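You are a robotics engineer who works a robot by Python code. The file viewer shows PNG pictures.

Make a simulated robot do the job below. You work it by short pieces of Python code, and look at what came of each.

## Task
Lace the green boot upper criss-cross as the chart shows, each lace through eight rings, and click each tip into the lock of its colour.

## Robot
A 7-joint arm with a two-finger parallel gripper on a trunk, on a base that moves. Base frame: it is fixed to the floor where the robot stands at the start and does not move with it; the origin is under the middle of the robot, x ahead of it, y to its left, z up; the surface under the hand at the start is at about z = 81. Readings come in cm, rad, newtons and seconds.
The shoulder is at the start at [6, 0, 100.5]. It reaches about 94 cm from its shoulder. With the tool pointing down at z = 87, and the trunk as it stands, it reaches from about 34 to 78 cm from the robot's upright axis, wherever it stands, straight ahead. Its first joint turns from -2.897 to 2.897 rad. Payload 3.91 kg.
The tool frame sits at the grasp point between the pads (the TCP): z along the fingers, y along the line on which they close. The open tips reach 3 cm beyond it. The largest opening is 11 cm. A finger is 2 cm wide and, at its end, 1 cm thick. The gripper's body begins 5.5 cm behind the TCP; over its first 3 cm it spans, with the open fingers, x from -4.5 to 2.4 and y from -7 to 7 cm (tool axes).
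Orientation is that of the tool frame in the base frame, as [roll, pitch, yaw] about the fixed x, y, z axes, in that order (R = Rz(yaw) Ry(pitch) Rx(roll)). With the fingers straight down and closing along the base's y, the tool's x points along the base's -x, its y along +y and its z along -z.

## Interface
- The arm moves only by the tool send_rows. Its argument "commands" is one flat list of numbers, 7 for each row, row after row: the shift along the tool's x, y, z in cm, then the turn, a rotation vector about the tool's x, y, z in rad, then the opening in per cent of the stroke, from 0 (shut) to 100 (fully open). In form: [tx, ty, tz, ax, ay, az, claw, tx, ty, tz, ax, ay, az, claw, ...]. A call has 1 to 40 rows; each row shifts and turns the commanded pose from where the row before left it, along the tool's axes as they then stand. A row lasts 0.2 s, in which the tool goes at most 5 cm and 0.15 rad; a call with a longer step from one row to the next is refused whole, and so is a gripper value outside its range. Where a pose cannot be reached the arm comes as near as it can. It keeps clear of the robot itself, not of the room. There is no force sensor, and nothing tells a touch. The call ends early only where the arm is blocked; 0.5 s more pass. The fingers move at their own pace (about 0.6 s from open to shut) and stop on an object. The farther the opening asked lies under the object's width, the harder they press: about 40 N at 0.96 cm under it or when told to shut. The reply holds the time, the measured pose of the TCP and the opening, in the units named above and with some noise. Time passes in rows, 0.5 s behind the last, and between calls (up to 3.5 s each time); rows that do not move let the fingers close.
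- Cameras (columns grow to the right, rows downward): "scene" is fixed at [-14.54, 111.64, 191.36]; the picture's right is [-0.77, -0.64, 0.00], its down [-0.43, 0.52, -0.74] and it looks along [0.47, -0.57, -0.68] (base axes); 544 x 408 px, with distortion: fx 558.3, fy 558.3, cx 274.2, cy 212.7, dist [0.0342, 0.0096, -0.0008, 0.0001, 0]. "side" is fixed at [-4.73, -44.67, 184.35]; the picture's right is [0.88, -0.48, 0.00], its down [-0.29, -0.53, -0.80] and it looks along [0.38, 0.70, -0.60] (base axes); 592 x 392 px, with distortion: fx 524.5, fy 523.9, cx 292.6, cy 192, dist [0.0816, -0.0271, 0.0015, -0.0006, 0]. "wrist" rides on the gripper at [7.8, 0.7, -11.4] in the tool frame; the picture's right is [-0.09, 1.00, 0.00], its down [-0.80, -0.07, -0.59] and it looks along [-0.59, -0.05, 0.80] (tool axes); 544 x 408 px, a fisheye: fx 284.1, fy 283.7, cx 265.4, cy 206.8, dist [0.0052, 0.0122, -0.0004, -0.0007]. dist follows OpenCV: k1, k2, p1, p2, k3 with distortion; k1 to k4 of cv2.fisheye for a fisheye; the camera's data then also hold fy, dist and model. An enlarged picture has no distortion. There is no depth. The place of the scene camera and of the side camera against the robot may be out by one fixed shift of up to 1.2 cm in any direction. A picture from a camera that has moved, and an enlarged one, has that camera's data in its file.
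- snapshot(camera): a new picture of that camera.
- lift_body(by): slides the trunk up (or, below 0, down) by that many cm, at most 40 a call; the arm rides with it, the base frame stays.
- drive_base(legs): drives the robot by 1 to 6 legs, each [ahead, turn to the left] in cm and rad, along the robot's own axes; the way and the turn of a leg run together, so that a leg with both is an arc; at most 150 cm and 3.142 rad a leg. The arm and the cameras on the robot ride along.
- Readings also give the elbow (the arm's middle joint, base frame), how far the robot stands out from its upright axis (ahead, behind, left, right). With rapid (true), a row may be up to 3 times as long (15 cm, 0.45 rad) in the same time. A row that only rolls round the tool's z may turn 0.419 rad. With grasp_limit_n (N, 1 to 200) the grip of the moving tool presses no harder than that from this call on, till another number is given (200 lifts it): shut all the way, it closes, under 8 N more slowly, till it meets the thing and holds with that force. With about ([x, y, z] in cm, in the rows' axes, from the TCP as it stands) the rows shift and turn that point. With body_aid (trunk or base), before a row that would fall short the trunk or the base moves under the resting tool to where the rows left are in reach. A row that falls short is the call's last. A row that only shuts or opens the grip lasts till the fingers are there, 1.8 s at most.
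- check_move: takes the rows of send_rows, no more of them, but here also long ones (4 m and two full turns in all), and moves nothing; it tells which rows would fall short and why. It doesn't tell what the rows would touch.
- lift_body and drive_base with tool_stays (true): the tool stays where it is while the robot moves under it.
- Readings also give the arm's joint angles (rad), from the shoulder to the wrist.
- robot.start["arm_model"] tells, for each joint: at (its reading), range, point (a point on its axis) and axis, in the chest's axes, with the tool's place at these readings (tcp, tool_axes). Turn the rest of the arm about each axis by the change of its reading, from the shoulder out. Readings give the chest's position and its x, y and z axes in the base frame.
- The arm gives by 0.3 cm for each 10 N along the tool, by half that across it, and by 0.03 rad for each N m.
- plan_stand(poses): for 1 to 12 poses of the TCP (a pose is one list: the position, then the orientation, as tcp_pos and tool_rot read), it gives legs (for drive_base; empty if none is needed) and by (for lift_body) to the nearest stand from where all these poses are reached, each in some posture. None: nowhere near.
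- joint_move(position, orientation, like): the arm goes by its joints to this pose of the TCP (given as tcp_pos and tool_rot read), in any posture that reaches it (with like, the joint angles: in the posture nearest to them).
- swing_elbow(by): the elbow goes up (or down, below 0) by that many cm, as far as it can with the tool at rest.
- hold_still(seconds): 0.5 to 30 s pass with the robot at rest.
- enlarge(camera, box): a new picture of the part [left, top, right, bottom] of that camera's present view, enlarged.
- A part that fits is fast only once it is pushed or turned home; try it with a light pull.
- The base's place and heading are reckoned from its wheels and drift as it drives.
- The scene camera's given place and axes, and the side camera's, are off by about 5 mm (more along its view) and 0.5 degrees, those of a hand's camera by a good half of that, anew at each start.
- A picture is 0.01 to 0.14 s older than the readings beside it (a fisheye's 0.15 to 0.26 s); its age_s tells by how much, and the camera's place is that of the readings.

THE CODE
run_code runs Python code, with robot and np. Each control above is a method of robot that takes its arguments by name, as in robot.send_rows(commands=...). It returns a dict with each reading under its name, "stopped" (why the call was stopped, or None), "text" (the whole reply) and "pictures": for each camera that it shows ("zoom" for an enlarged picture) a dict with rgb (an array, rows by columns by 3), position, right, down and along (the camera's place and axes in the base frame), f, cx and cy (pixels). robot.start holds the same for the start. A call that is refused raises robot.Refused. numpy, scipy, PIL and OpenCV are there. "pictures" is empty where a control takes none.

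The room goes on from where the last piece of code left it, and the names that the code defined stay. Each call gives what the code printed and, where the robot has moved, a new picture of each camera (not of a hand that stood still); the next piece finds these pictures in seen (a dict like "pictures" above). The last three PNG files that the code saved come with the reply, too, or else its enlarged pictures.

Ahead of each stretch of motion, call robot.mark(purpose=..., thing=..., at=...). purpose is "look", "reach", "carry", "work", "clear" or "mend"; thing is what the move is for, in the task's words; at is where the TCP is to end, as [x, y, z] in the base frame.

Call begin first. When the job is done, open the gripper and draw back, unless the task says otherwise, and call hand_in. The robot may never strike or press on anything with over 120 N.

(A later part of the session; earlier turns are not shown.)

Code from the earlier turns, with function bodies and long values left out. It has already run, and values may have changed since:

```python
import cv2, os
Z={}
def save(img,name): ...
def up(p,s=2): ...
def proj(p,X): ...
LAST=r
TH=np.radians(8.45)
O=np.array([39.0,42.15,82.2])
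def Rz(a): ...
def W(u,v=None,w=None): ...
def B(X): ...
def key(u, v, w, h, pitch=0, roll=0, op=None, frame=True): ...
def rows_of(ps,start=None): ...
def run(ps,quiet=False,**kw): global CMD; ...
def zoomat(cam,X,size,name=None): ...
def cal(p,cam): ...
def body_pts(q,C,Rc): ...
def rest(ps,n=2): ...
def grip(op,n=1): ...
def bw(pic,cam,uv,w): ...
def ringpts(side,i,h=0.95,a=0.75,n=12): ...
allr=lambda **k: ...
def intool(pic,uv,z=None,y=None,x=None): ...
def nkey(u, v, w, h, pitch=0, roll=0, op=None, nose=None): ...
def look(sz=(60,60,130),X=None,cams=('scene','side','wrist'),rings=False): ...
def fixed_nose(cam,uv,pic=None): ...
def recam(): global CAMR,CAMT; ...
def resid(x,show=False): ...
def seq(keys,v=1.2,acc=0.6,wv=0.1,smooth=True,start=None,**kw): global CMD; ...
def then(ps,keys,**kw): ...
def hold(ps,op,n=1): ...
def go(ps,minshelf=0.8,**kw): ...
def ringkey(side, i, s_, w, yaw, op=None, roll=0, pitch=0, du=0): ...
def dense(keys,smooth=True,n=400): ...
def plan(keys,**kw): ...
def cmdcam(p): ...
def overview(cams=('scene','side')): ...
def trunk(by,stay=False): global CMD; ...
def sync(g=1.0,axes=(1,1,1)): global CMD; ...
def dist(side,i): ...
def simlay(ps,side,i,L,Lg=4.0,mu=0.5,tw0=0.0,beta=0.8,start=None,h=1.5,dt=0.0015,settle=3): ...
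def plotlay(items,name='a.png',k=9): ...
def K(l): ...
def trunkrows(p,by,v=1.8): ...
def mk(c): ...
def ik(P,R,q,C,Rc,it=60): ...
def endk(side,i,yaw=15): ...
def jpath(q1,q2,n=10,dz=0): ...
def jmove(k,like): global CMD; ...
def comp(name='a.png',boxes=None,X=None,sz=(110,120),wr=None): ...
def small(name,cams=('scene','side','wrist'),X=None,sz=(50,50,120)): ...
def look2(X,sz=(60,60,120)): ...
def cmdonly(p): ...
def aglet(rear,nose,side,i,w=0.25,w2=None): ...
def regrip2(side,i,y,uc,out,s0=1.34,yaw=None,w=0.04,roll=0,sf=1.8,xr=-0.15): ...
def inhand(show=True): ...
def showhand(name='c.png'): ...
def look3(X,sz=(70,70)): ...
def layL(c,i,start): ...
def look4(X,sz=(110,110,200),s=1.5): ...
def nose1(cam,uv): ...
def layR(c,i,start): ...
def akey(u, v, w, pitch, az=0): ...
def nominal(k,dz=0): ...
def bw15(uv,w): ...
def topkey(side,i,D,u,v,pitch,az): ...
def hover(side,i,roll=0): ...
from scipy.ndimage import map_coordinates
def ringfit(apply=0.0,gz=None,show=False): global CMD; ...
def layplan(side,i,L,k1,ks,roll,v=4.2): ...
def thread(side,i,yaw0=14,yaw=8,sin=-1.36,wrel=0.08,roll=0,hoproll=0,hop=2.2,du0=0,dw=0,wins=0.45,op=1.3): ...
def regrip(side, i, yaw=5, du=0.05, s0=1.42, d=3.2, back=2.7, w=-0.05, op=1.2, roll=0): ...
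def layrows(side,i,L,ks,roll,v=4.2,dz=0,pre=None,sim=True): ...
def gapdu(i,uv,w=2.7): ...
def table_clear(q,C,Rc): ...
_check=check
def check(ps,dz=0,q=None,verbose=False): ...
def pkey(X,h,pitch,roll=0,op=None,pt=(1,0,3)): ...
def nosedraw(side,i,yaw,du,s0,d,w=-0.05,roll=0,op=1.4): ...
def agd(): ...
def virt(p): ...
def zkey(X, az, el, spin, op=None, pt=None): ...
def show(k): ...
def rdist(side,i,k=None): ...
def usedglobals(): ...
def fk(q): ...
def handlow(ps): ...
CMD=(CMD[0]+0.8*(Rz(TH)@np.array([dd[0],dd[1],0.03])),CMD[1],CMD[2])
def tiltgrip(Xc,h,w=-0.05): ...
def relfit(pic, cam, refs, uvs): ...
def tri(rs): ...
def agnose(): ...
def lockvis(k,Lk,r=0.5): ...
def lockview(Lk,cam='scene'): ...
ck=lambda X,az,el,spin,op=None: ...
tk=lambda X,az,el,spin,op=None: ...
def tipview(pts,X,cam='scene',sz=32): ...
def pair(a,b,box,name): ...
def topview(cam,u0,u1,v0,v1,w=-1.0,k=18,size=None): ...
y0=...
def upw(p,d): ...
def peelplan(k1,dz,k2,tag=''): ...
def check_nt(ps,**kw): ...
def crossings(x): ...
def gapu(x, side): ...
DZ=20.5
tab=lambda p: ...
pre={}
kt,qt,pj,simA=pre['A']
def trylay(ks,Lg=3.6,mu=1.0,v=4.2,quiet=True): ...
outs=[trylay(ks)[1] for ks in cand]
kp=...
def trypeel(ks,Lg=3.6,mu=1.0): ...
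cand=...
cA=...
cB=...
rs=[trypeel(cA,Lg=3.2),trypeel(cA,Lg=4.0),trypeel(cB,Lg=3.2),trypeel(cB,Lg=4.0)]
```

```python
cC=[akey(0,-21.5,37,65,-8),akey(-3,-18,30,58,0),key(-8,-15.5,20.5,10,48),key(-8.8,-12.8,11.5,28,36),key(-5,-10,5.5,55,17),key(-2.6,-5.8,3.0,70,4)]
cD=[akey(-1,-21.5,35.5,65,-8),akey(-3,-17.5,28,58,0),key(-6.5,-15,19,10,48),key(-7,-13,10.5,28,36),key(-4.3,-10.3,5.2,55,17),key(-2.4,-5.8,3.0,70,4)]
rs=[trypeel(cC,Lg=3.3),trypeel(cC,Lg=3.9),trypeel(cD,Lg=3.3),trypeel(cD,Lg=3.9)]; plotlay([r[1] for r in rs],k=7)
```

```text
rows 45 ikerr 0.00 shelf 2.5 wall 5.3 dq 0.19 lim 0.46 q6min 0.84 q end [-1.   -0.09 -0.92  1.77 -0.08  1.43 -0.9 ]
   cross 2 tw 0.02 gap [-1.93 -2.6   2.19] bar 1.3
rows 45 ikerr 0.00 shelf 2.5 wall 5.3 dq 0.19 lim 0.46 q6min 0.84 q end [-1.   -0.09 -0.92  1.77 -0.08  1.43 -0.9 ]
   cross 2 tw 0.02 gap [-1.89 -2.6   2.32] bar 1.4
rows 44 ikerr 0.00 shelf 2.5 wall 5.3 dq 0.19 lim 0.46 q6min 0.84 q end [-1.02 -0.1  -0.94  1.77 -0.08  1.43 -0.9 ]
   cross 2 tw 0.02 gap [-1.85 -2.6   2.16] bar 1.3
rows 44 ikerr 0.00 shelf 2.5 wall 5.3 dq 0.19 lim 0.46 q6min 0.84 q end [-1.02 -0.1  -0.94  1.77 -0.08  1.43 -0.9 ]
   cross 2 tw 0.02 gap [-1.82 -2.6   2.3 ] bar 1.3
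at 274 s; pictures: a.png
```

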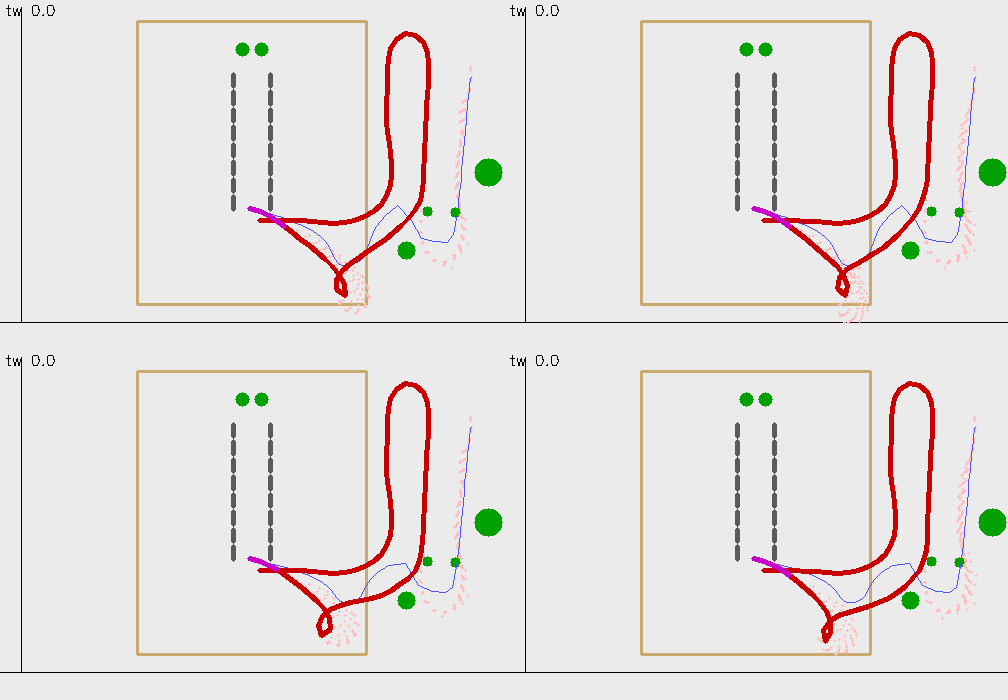

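```python
hv=ringkey(1,1,-3.9,2.6,22,du=0.1)
cB=[akey(0,-21,38,65,-8),akey(-3,-17,32,58,0),key(-9,-13.5,23,10,48),key(-10.8,-9,14,25,38),key(-6.5,-8.5,7,48,20),key(-3.0,-5.5,3.4,63,4)]
ps=seq(kp+cB+[hv],v=4.75,acc=0.9,wv=0.145); res,q=_check(ps); print(res[:,1].round(1).tolist())
rs=[simlay0([tab(p) for p in ps],-1,0,105,x0=y0,mu=m_,Lg=Lg,start=upw(CMD,1.2),dt=0.002) for m_,Lg in((1,3.2),(1,4.0),(0.6,3.6),(1.2,3.6))]; plotlay(rs,k=7); print([crossings(r[0]) for r in rs])
```

```text
rows 33 ikerr 0.00 shelf 2.4 wall 5.4 dq 0.28 lim 0.47 q6min 0.85 q end [-0.87 -0.09 -0.8   1.77 -0.06  1.43 -0.81]
[3.3, 3.3, 3.1, 2.4, 5.3, 9.9, 10.3, 11.0, 11.2, 11.2, 13.4, 16.7, 19.1, 21.3, 21.9, 20.2, 20.4, 21.2, 23.1, 24.5, 23.8, 23.3, 23.2, 22.3, 20.9, 18.5, 16.3, 14.9, 13.9, 12.0, 10.9, 10.3, 10.0]
[0, 0, 0, 0]
at 274 s; pictures: a.png
```

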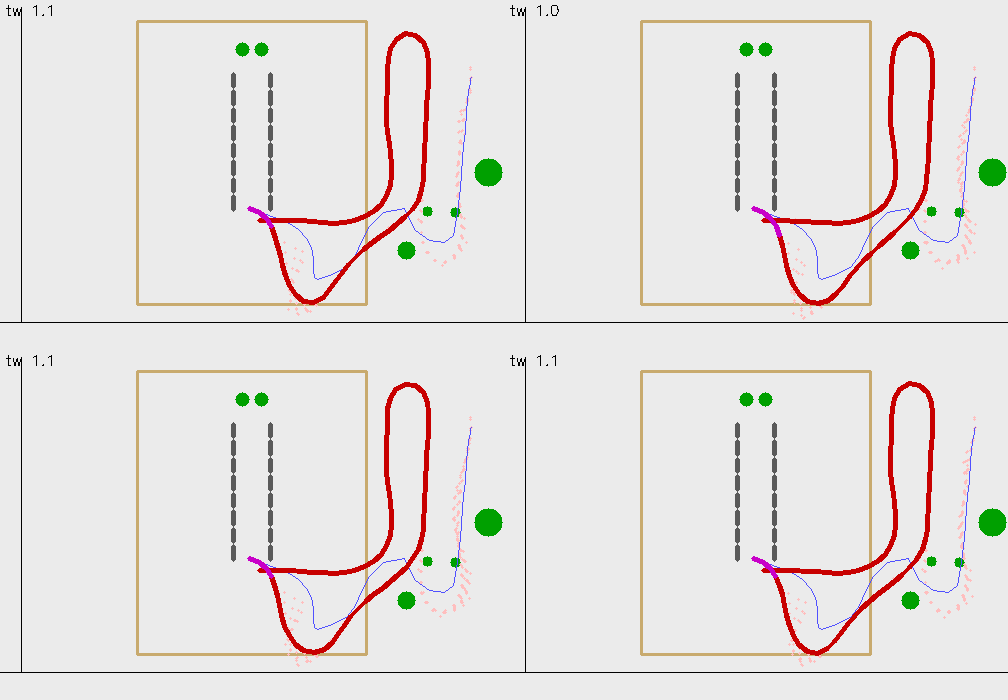

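```python
robot.mark(purpose='carry',thing='yellow lace tip to the left ring 1',at=[float(x) for x in hv[0]])
assert res[:,0].max()<0.1 and res[:,1].min()>2
run(rest(ps,2))
look4(W(-0.7,0.3,1.0),(80,80,170),s=1.5)
save(topview('side',-17,28,-42,8,size=280,k=14),'b.png')
```

```text
t 282.3 stop None tipB [-1.26 -0.92  2.49] err [ 0.09  0.1  -0.11] rd [ 0.13 -0.05 -0.16] rot err [0.004, 0.001, -0.001] w 0.44 q [ 1.21 -0.14  1.1   1.78  0.13  1.43 -1.03] chest z 70.57 shelf [10.6 20.7]
at 282 s; pictures: scene, wrist, side, a.png, c.png, b.png
```

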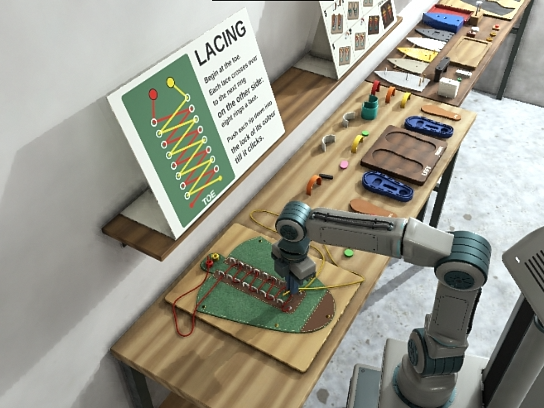

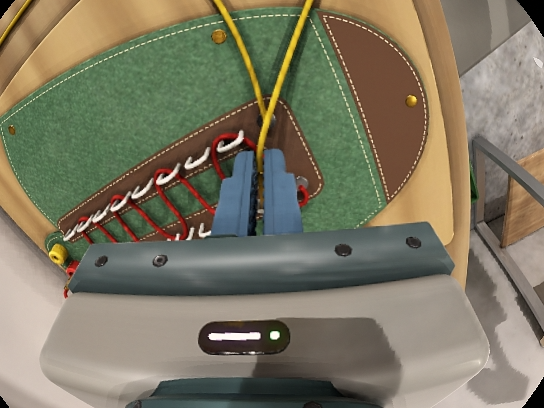

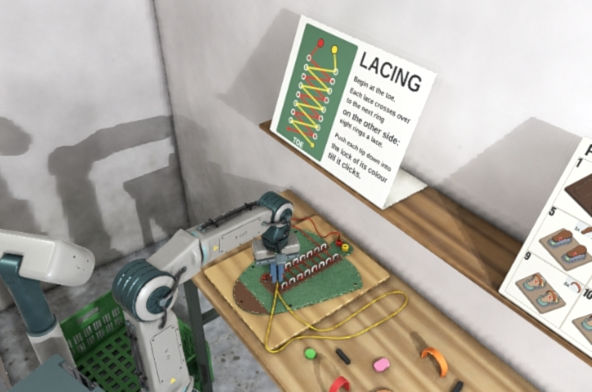

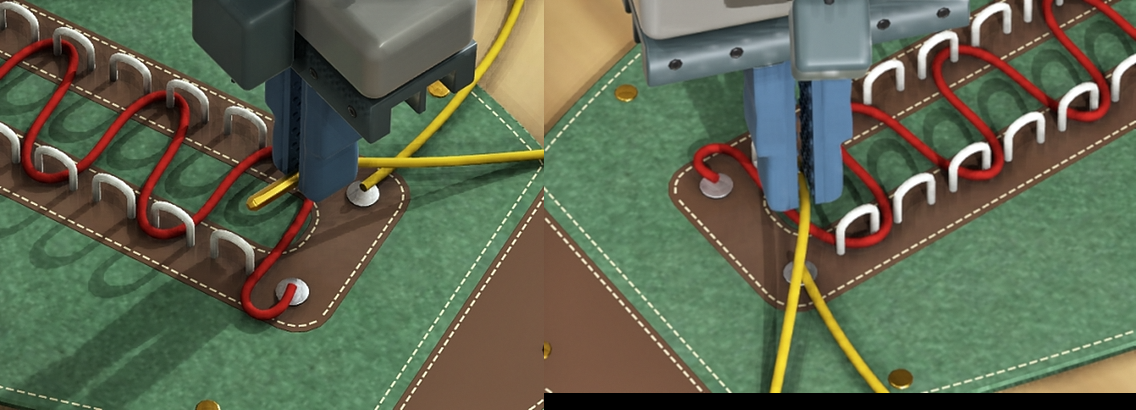

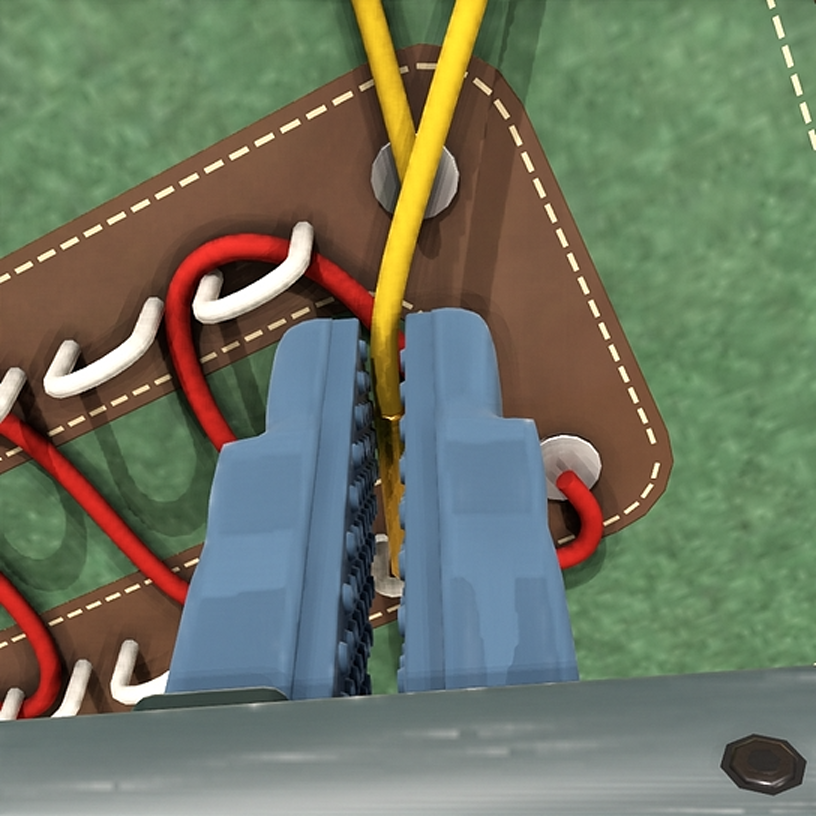

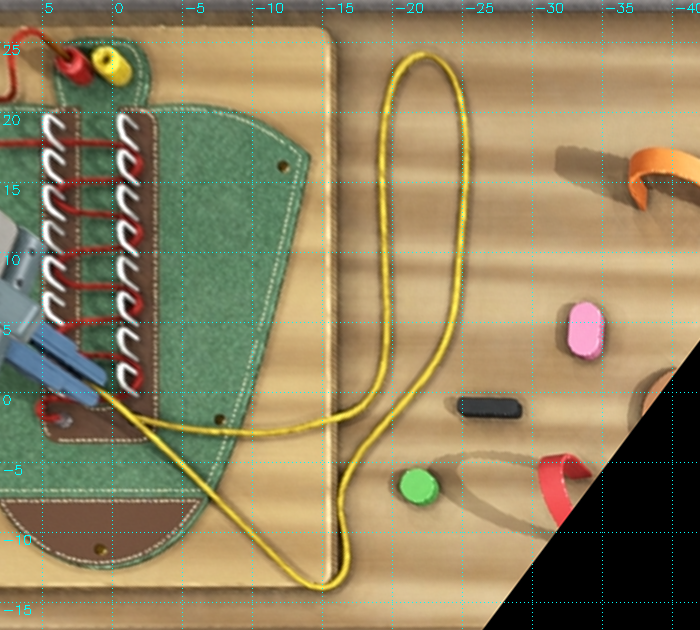

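```python
def redness(p,col='r'):
    im=p['rgb'].astype(np.float32); R_,G_,B_=im[...,0],im[...,1],im[...,2]
    m=((R_>2.0*G_)&(R_>1.9*B_)&(R_>70)) if col=='r' else ((R_>1.8*B_+20)&(G_>0.68*R_)&(G_<1.02*R_)&(R_>110)&(B_<0.45*G_))
    return cv2.distanceTransform(m.astype(np.uint8),cv2.DIST_L2,5)
def redmap(u0,u1,v0=-5.5,v1=5.5,pics=None,name='b.png',col='r',wmax=1.5):
    pics=pics or [cal(Z['scene'],'scene'),cal(Z['side'],'side')]
    us=np.arange(u1,u0,-0.05); vs=np.arange(v1,v0,-0.05); ws=np.arange(0.12,wmax,0.06); uu,vv=np.meshgrid(us,vs,indexing='ij'); best=np.zeros(uu.shape); bwv=np.zeros(uu.shape)
    ds=[redness(p,col) for p in pics]
    for w_ in ws:
        X=O+np.stack([uu.ravel(),vv.ravel(),np.full(uu.size,w_)],1)@Rz(TH).T; s_=np.full(uu.size,9.)
        for p,d in zip(pics,ds):
            uv=proj(p,X); rad=0.175*p['f']/np.linalg.norm(X[0]-p['position']); s_=np.minimum(s_,map_coordinates(d,[uv[:,1],uv[:,0]],order=1)/rad)
        s_=s_.reshape(uu.shape); up_=s_>best; best[up_]=s_[up_]; bwv[up_]=w_
    im=cv2.applyColorMap((np.clip(bwv/1.4,0,1)*255).astype(np.uint8),cv2.COLORMAP_JET)[...,::-1].copy(); im[best<0.62]=235
    k=4; im=cv2.resize(im,None,fx=k,fy=k,interpolation=cv2.INTER_NEAREST); f=lambda u,v:(int((v1-v)/0.05*k),int((u1-u)/0.05*k))
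    for u in range(int(np.ceil(u0)),int(u1)+1): cv2.line(im,f(u,v1),f(u,v0),(190,190,190),1); cv2.putText(im,str(u),f(u,v1),0,0.45,(0,0,0))
    for v in range(int(np.ceil(v0)),int(v1)+1): cv2.line(im,f(u0,v),f(u1,v),(190,190,190),1); cv2.putText(im,str(v),f(u1-0.2,v),0,0.45,(0,0,0))
    for s_ in(1,-1):
        for j in range(8):
            for e in(-.75,.75): cv2.circle(im,f(j*2.495+e,s_*2.595),12,(0,0,0),1)
    for j,w_ in enumerate((0.2,0.4,0.6,0.8,1.0,1.2)):
        c=cv2.applyColorMap(np.array([[int(w_/1.4*255)]],np.uint8),cv2.COLORMAP_JET)[0,0][::-1]; cv2.putText(im,str(w_),(30+45*j,im.shape[0]-8),0,0.55,tuple(int(x) for x in c),2)
    save(im,name); return im
ringfit(apply=0.8)
nose1('scene',(251,205))
_=redmap(-3.5,5.5,pics=[cal(zoomat('scene',W(1,0.5,0.5),70),'scene'),cal(zoomat('side',W(1,0.5,0.5),70),'side')])
```

```text
hand offset [ 0.04  0.   -0.09] score 0.93 n 53 readings [ 0.11  0.03 -0.14]
tool [-2.92  0.    2.89] boot [-0.24  1.69  2.62]
at 282 s; pictures: b.png
```

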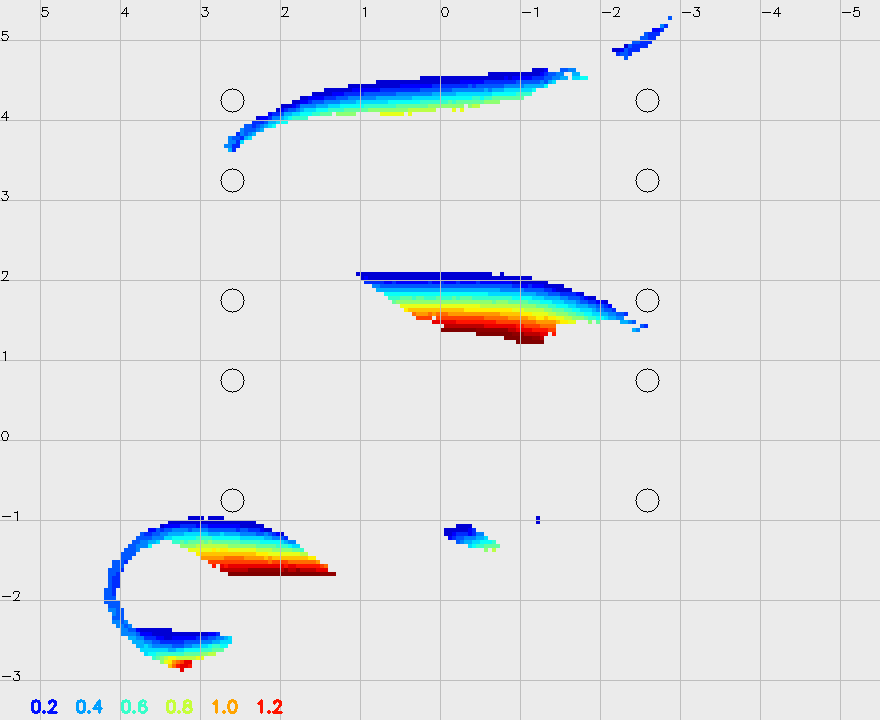

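```python
def thread2(side,i,yaw0=14,yaw=8,sin=-1.36,wrel=0.55,wins=0.62,roll=0,hoproll=0,hop=2.25,du0=0,du=0.1,op=1.3,send=2.0):
    sg=-side; k=lambda s_,w_,y,o=None,r_=roll,d=du: ringkey(side,i,s_,w_,y,op=o,roll=sg*r_,du=d)
    hop+=1.6*np.sin(np.radians(hoproll))
    ps=seq([k(-3.62,1.9,yaw0,None,(roll+2*hoproll)/3,du0),k(-3.52,wins+0.35,yaw0,d=du0),k(-3.3,wins+0.05,yaw0,d=du/2),k(-2.5,wins,(yaw0+yaw)/2),k(sin,wrel,yaw)],v=0.9,acc=0.4)
    ps=hold(rest(ps,1),0.95)
    ps=then(ps,[k(sin-0.12,1.3,yaw,None,(roll+2*hoproll)/3),k(-1.35,hop,yaw,None,hoproll),k(0,hop+0.1,yaw-2,op,hoproll),k(send,hop-0.1,yaw-3,op,hoproll)],v=1.2,acc=0.6)
    return rest(ps)
ps=thread2(1,1,yaw0=17,yaw=9,sin=-1.4,wrel=0.58,wins=0.66,du=0.15)
robot.mark(purpose='work',thing='yellow lace tip through the left ring 1',at=[float(x) for x in ringkey(1,1,-1.4,0.58,9,du=0.15)[0]])
go(ps,minshelf=1.5)
look4(W(0,2.2,0.5),(70,70,160),s=2)
```

```text
rows 16 ikerr 0.00 shelf 8.4 wall 19.7 dq 0.05 lim 0.58 q6min 1.37 q end [ 1.04  0.12  1.27  1.68 -0.11  1.43 -0.92]
t 285.6 stop None tipB [0.37 4.49 2.11] err [ 0.02 -0.08 -0.04] rd [-0.08 -0.03 -0.06] rot err [-0.0, 0.003, 0.007] w 1.33 q [ 1.02  0.1   1.23  1.68 -0.1   1.43 -0.93] chest z 70.57 shelf [ 8.4 19.7]
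at 286 s; pictures: scene, wrist, side, a.png, c.png
```

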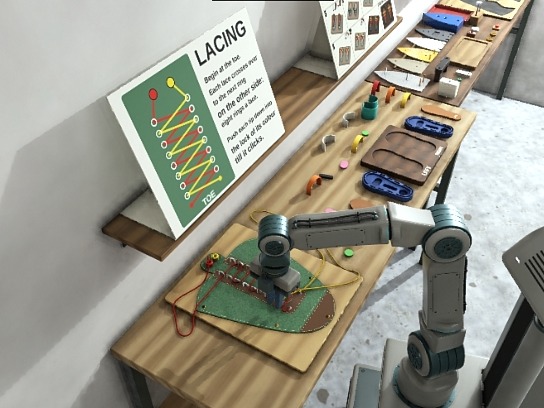

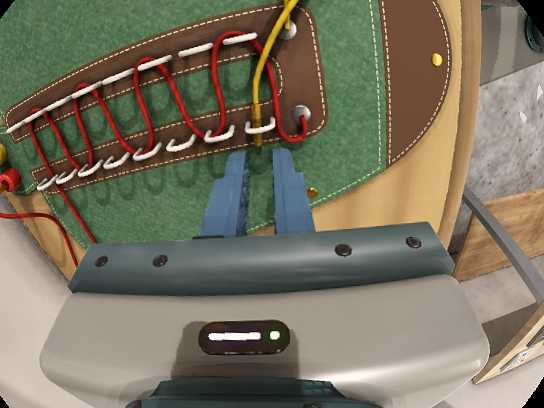

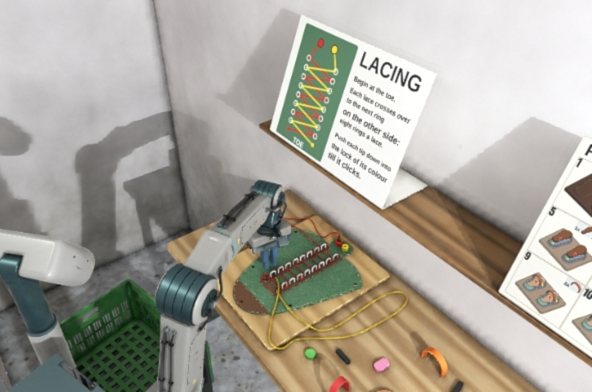

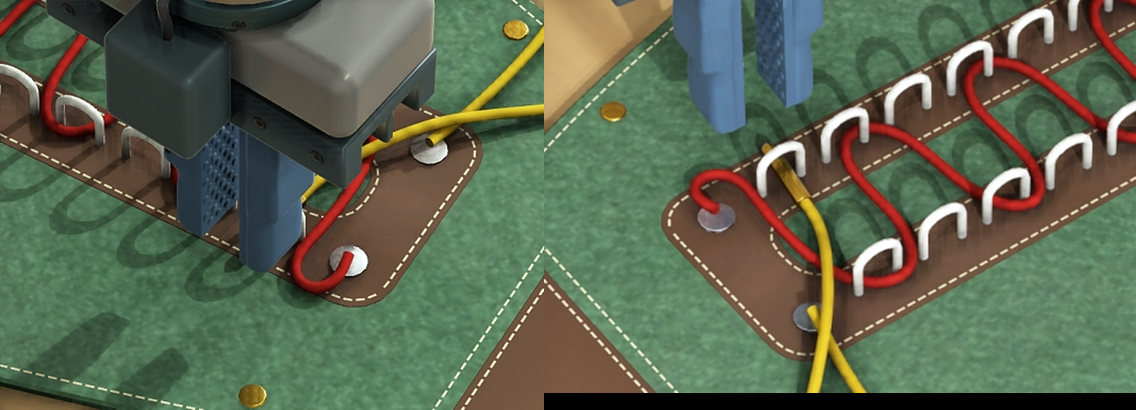

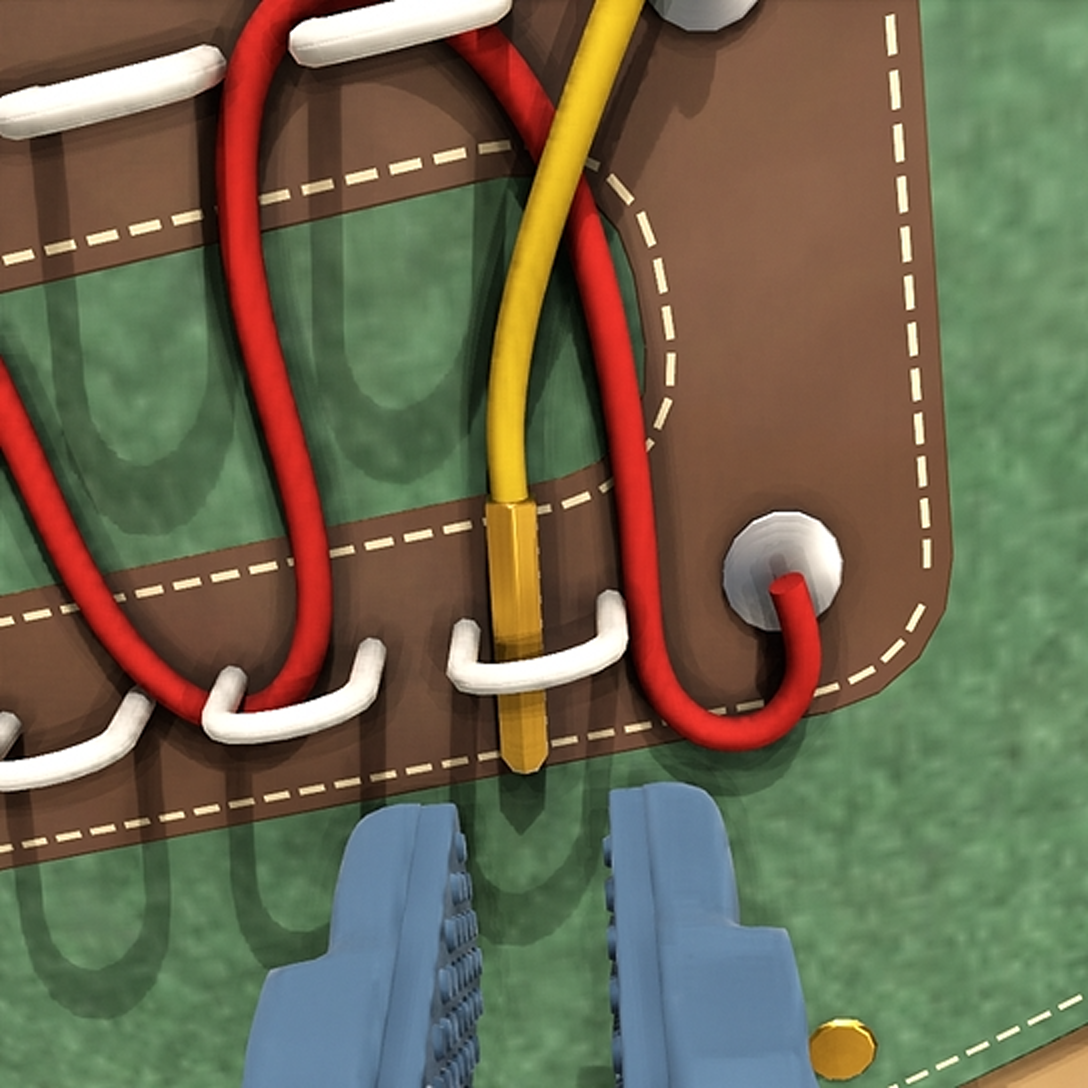

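```python
ringfit(apply=0.8); y,uc,out=aglet((511,502),(524,770),1,1)
print([bw(Z['wrist_fit'],'wrist',uv,0.25)[:2] for uv in ((646,600),(650,660),(670,705),(700,728),(740,735))])
def regrip3(side,i,y,uc,out,s0=1.6,slide=0.9,yaw=None,w=-0.03,roll=0,sf=None,xr=-0.15,bias=0.0,op=1.05,op2=1.0):
    yaw=float(np.clip(y,-6,8)) if yaw is None else yaw
    du=uc+0.9*(np.tan(np.radians(y))-np.tan(np.radians(yaw)))+bias; back=s0-out+2.72-xr; sf=sf or s0+0.25; d=sf-s0+back
    k=lambda s_,w_,o=None,r_=0: ringkey(side,i,s_,w_,yaw,op=o,du=du,roll=-side*r_)
    ps=seq([k(s0+slide+0.05,0.85,op,roll),k(s0+slide*0.75,w+0.17),k(s0,w)] if slide>0 else [k(s0+0.05,0.75,op,roll),k(s0,w)],v=0.9,acc=0.4); ps=hold(rest(ps,1),0)
    ps=then(ps,[k(s0+0.5,w+0.17),k(s0+d-0.4,w+0.17),k(s0+d,w+0.1)],v=1.2,acc=0.5); ps=hold(rest(ps,1),op2)
    ps=then(ps,[k(s0+d-back+0.5,w+0.13),k(s0+d-back,w)],v=1.2,acc=0.5); ps=hold(rest(ps,1),0,2)
    return ps
def drawfingers(ks,name='b.png'):
    c=cal(Z['wrist_fit'],'wrist'); im=up(Z['wrist']).copy()
    for (P,R,o),col in zip(ks,((0,255,255),(255,0,255),(255,255,255))):
        for s_ in(1,-1):
            q_=[P+R@np.array([x,s_*y_,2.75]) for x,y_ in((1,o/2),(1,o/2+1.1),(-1,o/2+1.1),(-1,o/2))]
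            cv2.polylines(im,[(proj(c,np.array(q_))*2+.5).astype(np.int32)],True,col,1)
    save(im,name)
ps=regrip3(1,1,y,uc,out,s0=1.7,sf=2.2)
j=[n for n,p in enumerate(ps) if p[2]==0][0]; drawfingers([ps[j-1],ps[-4]])
```

```text
hand offset [-0.03 -0.06 -0.03] score 0.96 n 151 readings [-0.03 -0.06 -0.05]
rear [0.   1.37 0.25] nose [0.45 4.12 0.25] len 2.78 yaw 9.3 du 0.20 out 1.52
[array([-1.12,  2.56]), array([-1.06,  3.18]), array([-1.19,  3.7 ]), array([-1.46,  4.01]), array([-1.86,  4.17])]
at 286 s; pictures: b.png
```

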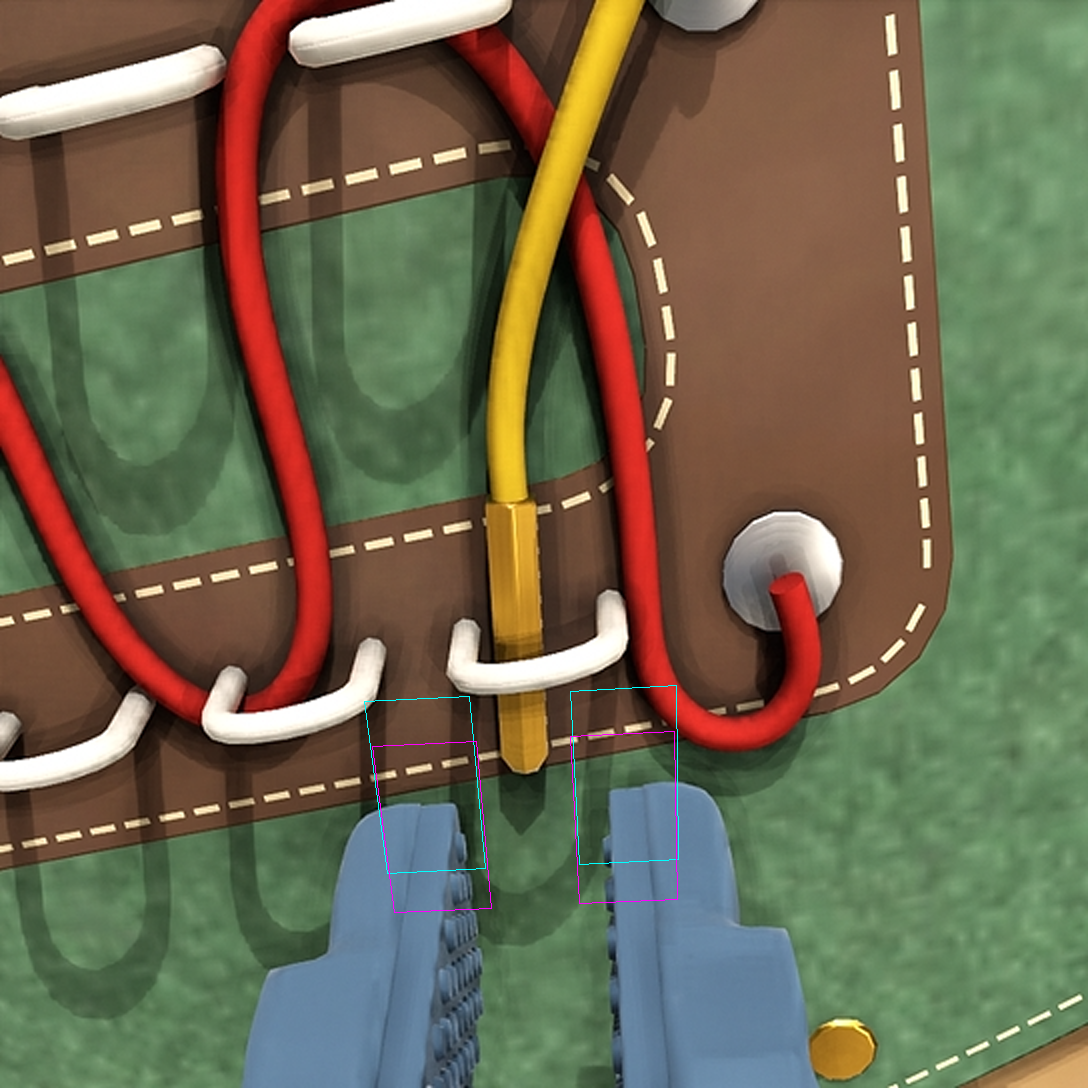

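```python
ps=regrip3(1,1,y,uc,out,s0=1.76,sf=2.25,bias=0.07,slide=0.8,xr=-0.1)
robot.mark(purpose='work',thing='yellow lace tip: draw it out of the left ring 1',at=[float(x) for x in ps[-1][0]])
go(ps,minshelf=1.5); showhand(); look3(W(0,2.2,0.5),(60,60))
```

```text
rows 19 ikerr 0.00 shelf 8.4 wall 18.9 dq 0.06 lim 0.59 q6min 1.37 q end [ 0.99  0.14  1.24  1.73 -0.13  1.37 -0.86]
t 290.7 stop None tipB [0.67 4.65 0.13] err [ 0.05 -0.17  0.16] rd [ 0.02 -0.08  0.11] rot err [0.001, -0.002, -0.001] w 0.45 q [ 1.01  0.13  1.25  1.73 -0.12  1.37 -0.88] chest z 70.54 shelf [ 9.1 19.4]
at 291 s; pictures: scene, wrist, side, c.png, a.png
```

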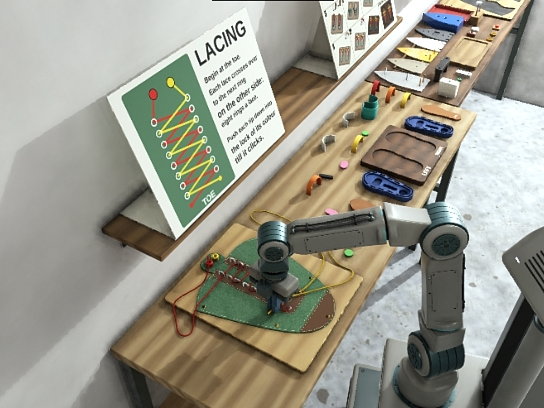

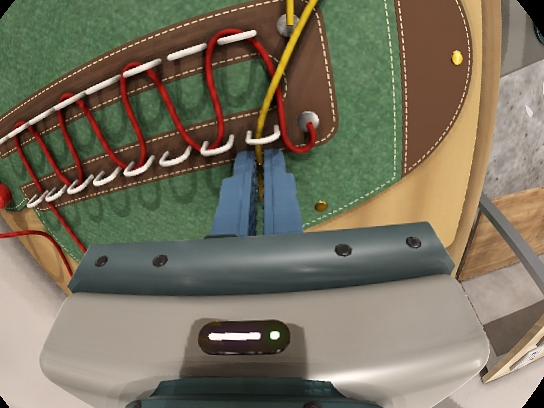

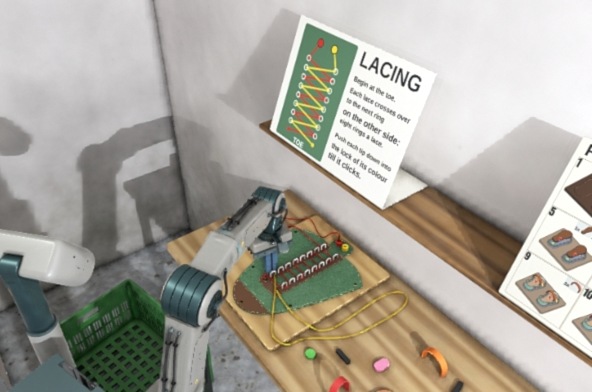

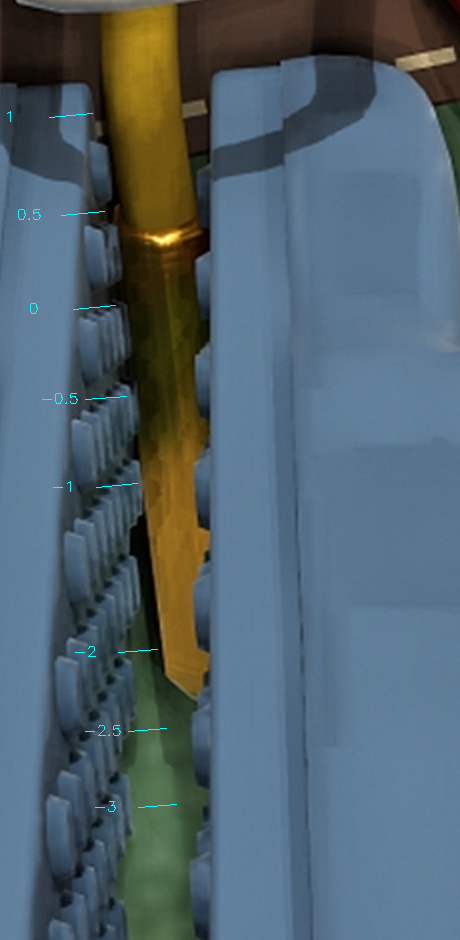

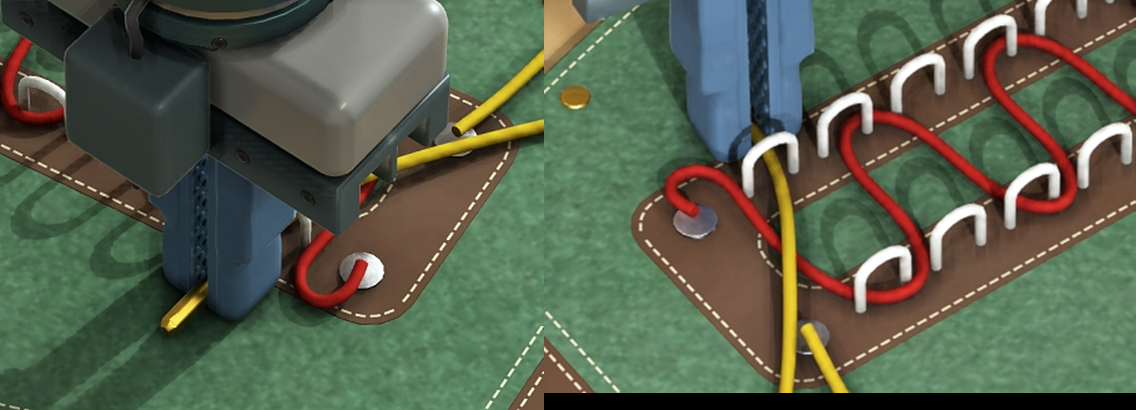

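```python
P,R,_=CMD; k_=(P+0.5*R[:,0]+[0,0,-0.02],R,1.0)
ps=grip(0.95,1); ps=then(ps,[(k_[0],k_[1],0.95)],v=0.5,acc=0.3); ps=hold(rest(ps,1),0,2)
go(ps,minshelf=1.5); showhand()
```

```text
rows 6 ikerr 0.00 shelf 9.1 wall 19.3 dq 0.01 lim 0.64 q6min 1.37 q end [ 1.02  0.12  1.25  1.74 -0.12  1.37 -0.89]
t 292.3 stop None tipB [0.53 4.28 0.06] err [-0.02 -0.06  0.11] rd [-0.01 -0.08  0.16] rot err [0.001, -0.005, -0.001] w 0.43 q [ 1.04  0.11  1.25  1.74 -0.1   1.37 -0.91] chest z 70.55 shelf [ 9.2 19.5]
at 292 s; pictures: scene, wrist, side, c.png
```

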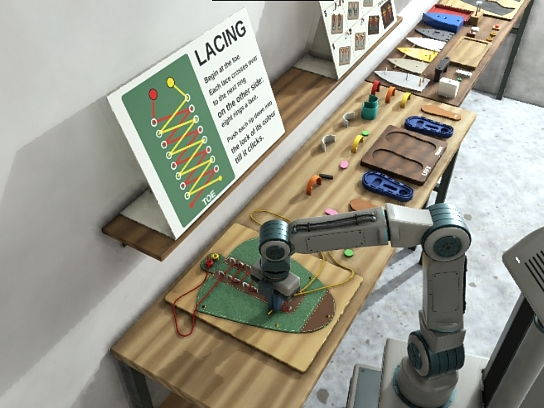

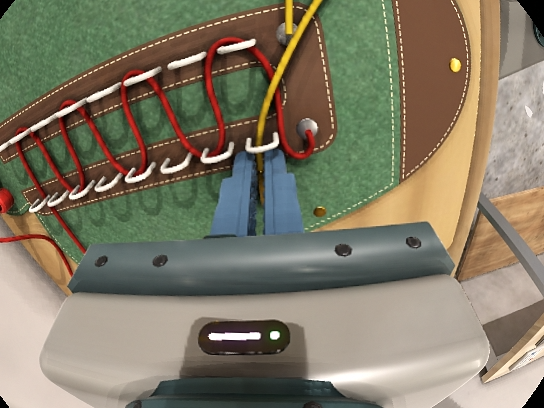

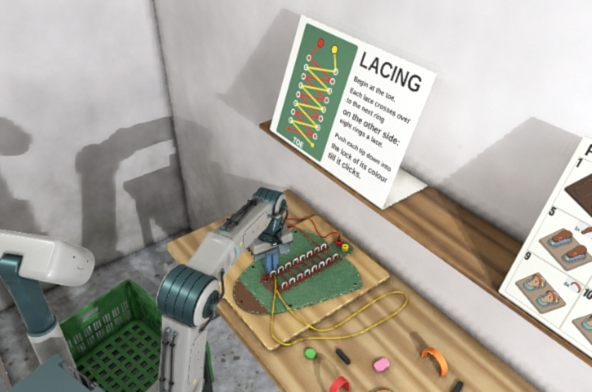

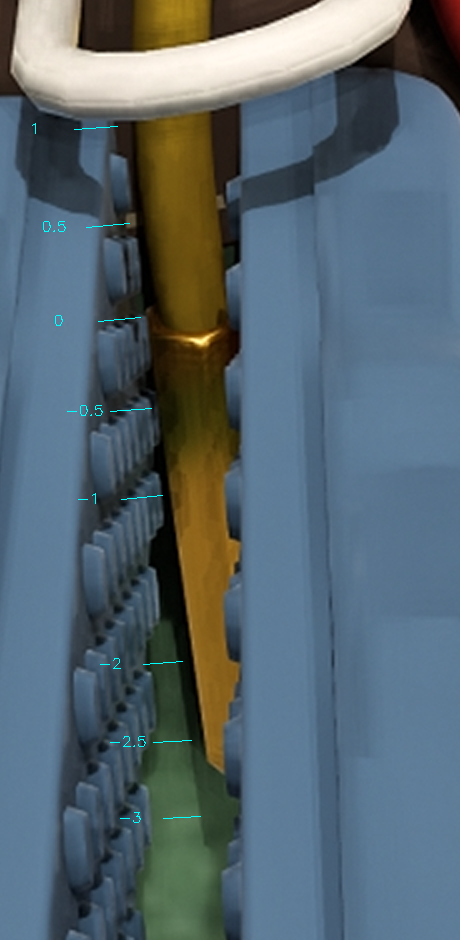

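```python
ps=seq(K([(0.8,8,1.2,83,5),(0,14.5,6.5,78,18),(-2,19.5,18,68,33)]),v=4.6,acc=0.7,wv=0.14,v1=1.0); res,q=check(ps)
ktop=topkey(1,1,93.5,-4.5,17,92,33); print(B(ktop[0]+3*ktop[1][:,2]))
qt=nominal(ktop,40); pj,cl=jpath(q,qt,dz=40); print(qt,cl,[B(p+3*r[:,2]).round(0).tolist() for p,r,o in pj],[round(float(np.linalg.norm(B(p+2.75*r[:,2])-[0,2.6,1.3])),1) for p,r,o in pj])
r=robot.check_move(commands=rows_of(ps)); print(r['text'][:400])
```

```text
rows 10 ikerr 0.00 shelf 8.2 wall 19.3 dq 0.14 lim 0.65 q6min 1.28 q end [ 1.11 -0.17  1.19  1.43  0.56  1.36 -0.78]
[-4.5  17.   93.57]
[-0.28 -0.2   0.    1.08  0.48  0.72 -0.36] 19.56888034705623 [[-2.0, 20.0, 59.0], [-2.0, 20.0, 61.0], [-2.0, 21.0, 65.0], [-2.0, 22.0, 70.0], [-2.0, 22.0, 75.0], [-3.0, 21.0, 81.0], [-4.0, 20.0, 86.0], [-4.0, 19.0, 90.0], [-4.0, 17.0, 93.0], [-5.0, 17.0, 94.0]] [60.2, 62.7, 66.4, 71.2, 76.5, 81.8, 86.5, 90.2, 92.6, 93.5]
every row is in reach
at 292 s; pictures: scene, wrist, side
```

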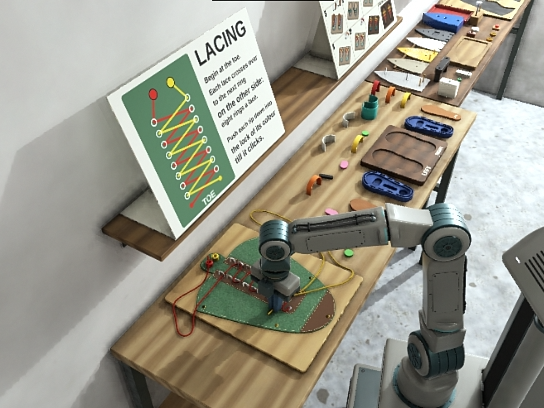

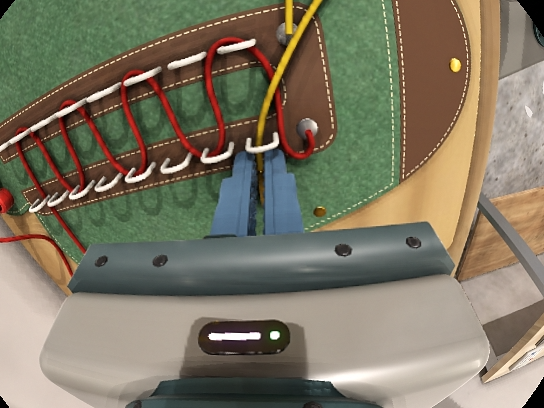

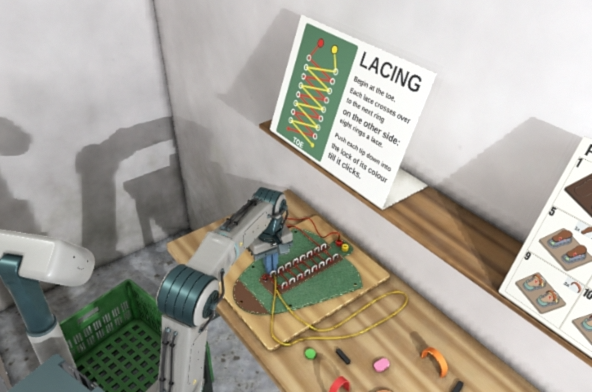

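```python
robot.mark(purpose='work',thing='yellow lace: pull it through the left ring 1',at=[float(x) for x in ktop[0]])
go(ps,minshelf=1.5); trunk(40); sync(1.0,(0,0,1))
save(topview('side',-17,28,-32,12,size=280,k=14,w=-0.2),'b.png'); look3(W(0,0,0.5),(80,80))
```

```text
rows 10 ikerr 0.00 shelf 8.2 wall 19.3 dq 0.14 lim 0.65 q6min 1.28 q end [ 1.11 -0.17  1.19  1.43  0.56  1.36 -0.78]
t 295.0 stop None tipB [-1.94 19.42 18.22] err [ 0.06 -0.08  0.22] rd [ 0.03 -0.07  0.11] rot err [0.002, 0.001, -0.001] w 0.43 q [ 1.11 -0.17  1.19  1.42  0.56  1.37 -0.78] chest z 70.46 shelf [ 8.8 23.3]
t 300.4 stop None tipB [-1.84 19.53 58.22] err [0.15 0.03 0.27] rd [ 0.15 -0.23  0.26] rot err [0.003, -0.001, 0.001] w 0.43 q [ 1.12 -0.17  1.19  1.42  0.57  1.37 -0.79] chest z 110.4 shelf [19.2 23.3]
at 301 s; pictures: scene, wrist, side, b.png, a.png
```

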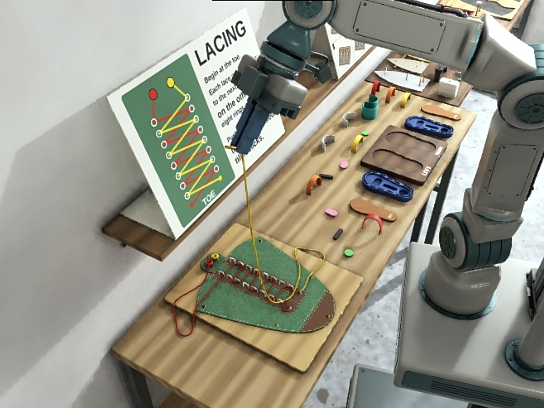

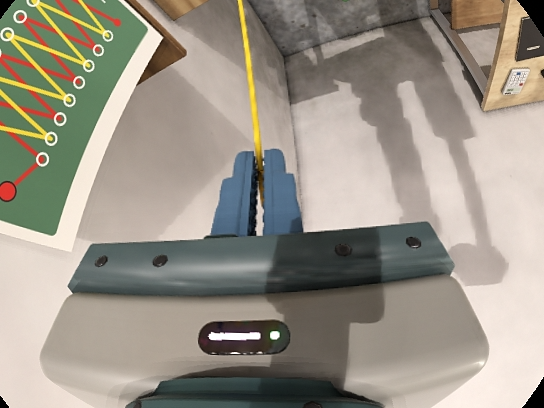

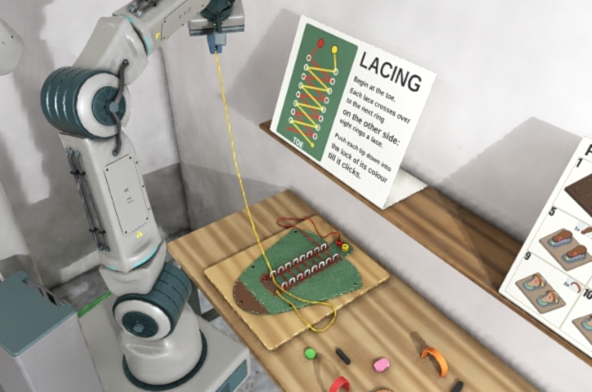

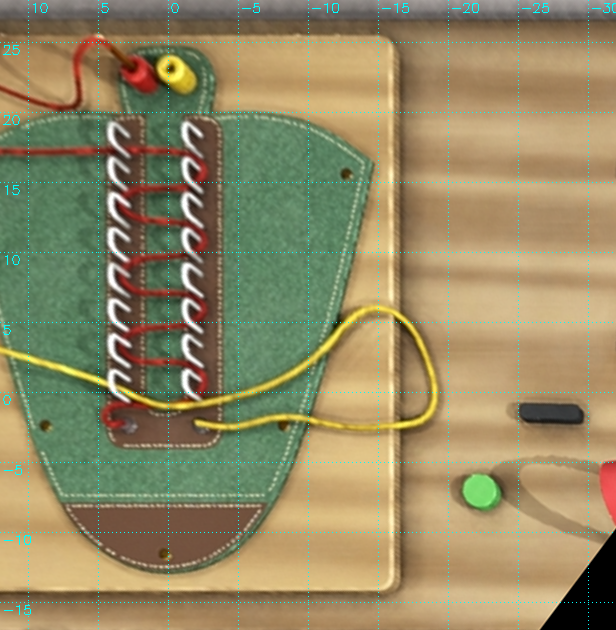

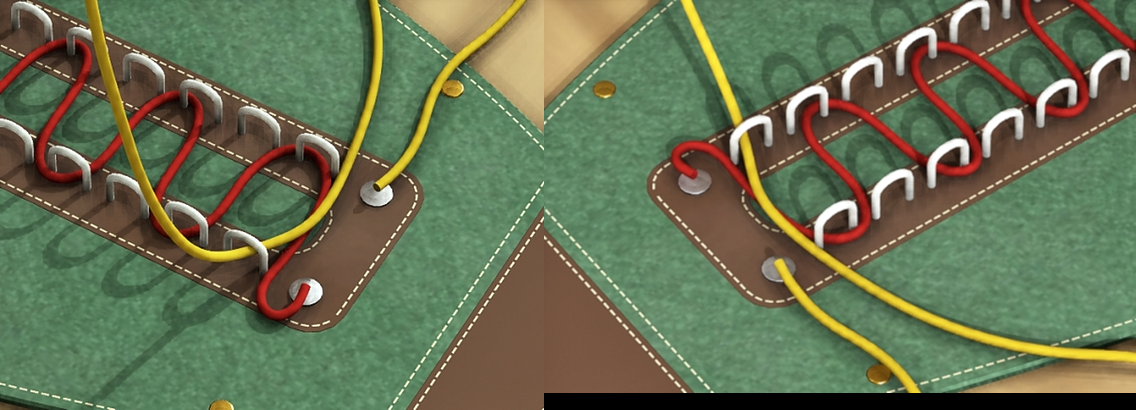

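```python
ktop=topkey(1,1,96,-4.5,16,95,33); qt=nominal(ktop); pj,cl=jpath(np.array(LAST['joint angles']),qt); print(qt,cl,[round(float(np.linalg.norm(B(p+2.75*r[:,2])-[0,2.6,1.3])),1) for p,r,o in pj])
jmove(ktop,qt); print(dist(1,1)); look3(W(0,0,0.5),(70,70))
```

```text
[-0.28 -0.18  0.    0.99  0.41  0.72 -0.29] 19.6374578754697 [60.4, 63.0, 67.1, 72.2, 77.9, 83.5, 88.5, 92.5, 95.0, 96.0]
t 304.8 stop None tipB [-4.47 16.1  96.18] err [ 0.03  0.11 -0.07] rd [-0.04  0.11  0.06] rot err [0.002, 0.002, -0.003] w 0.43 q [-0.28 -0.18  0.    0.99  0.4   0.71 -0.29] chest z 110.54 shelf [35.9 32.4]
95.96063563747764
at 305 s; pictures: scene, wrist, side, a.png
```

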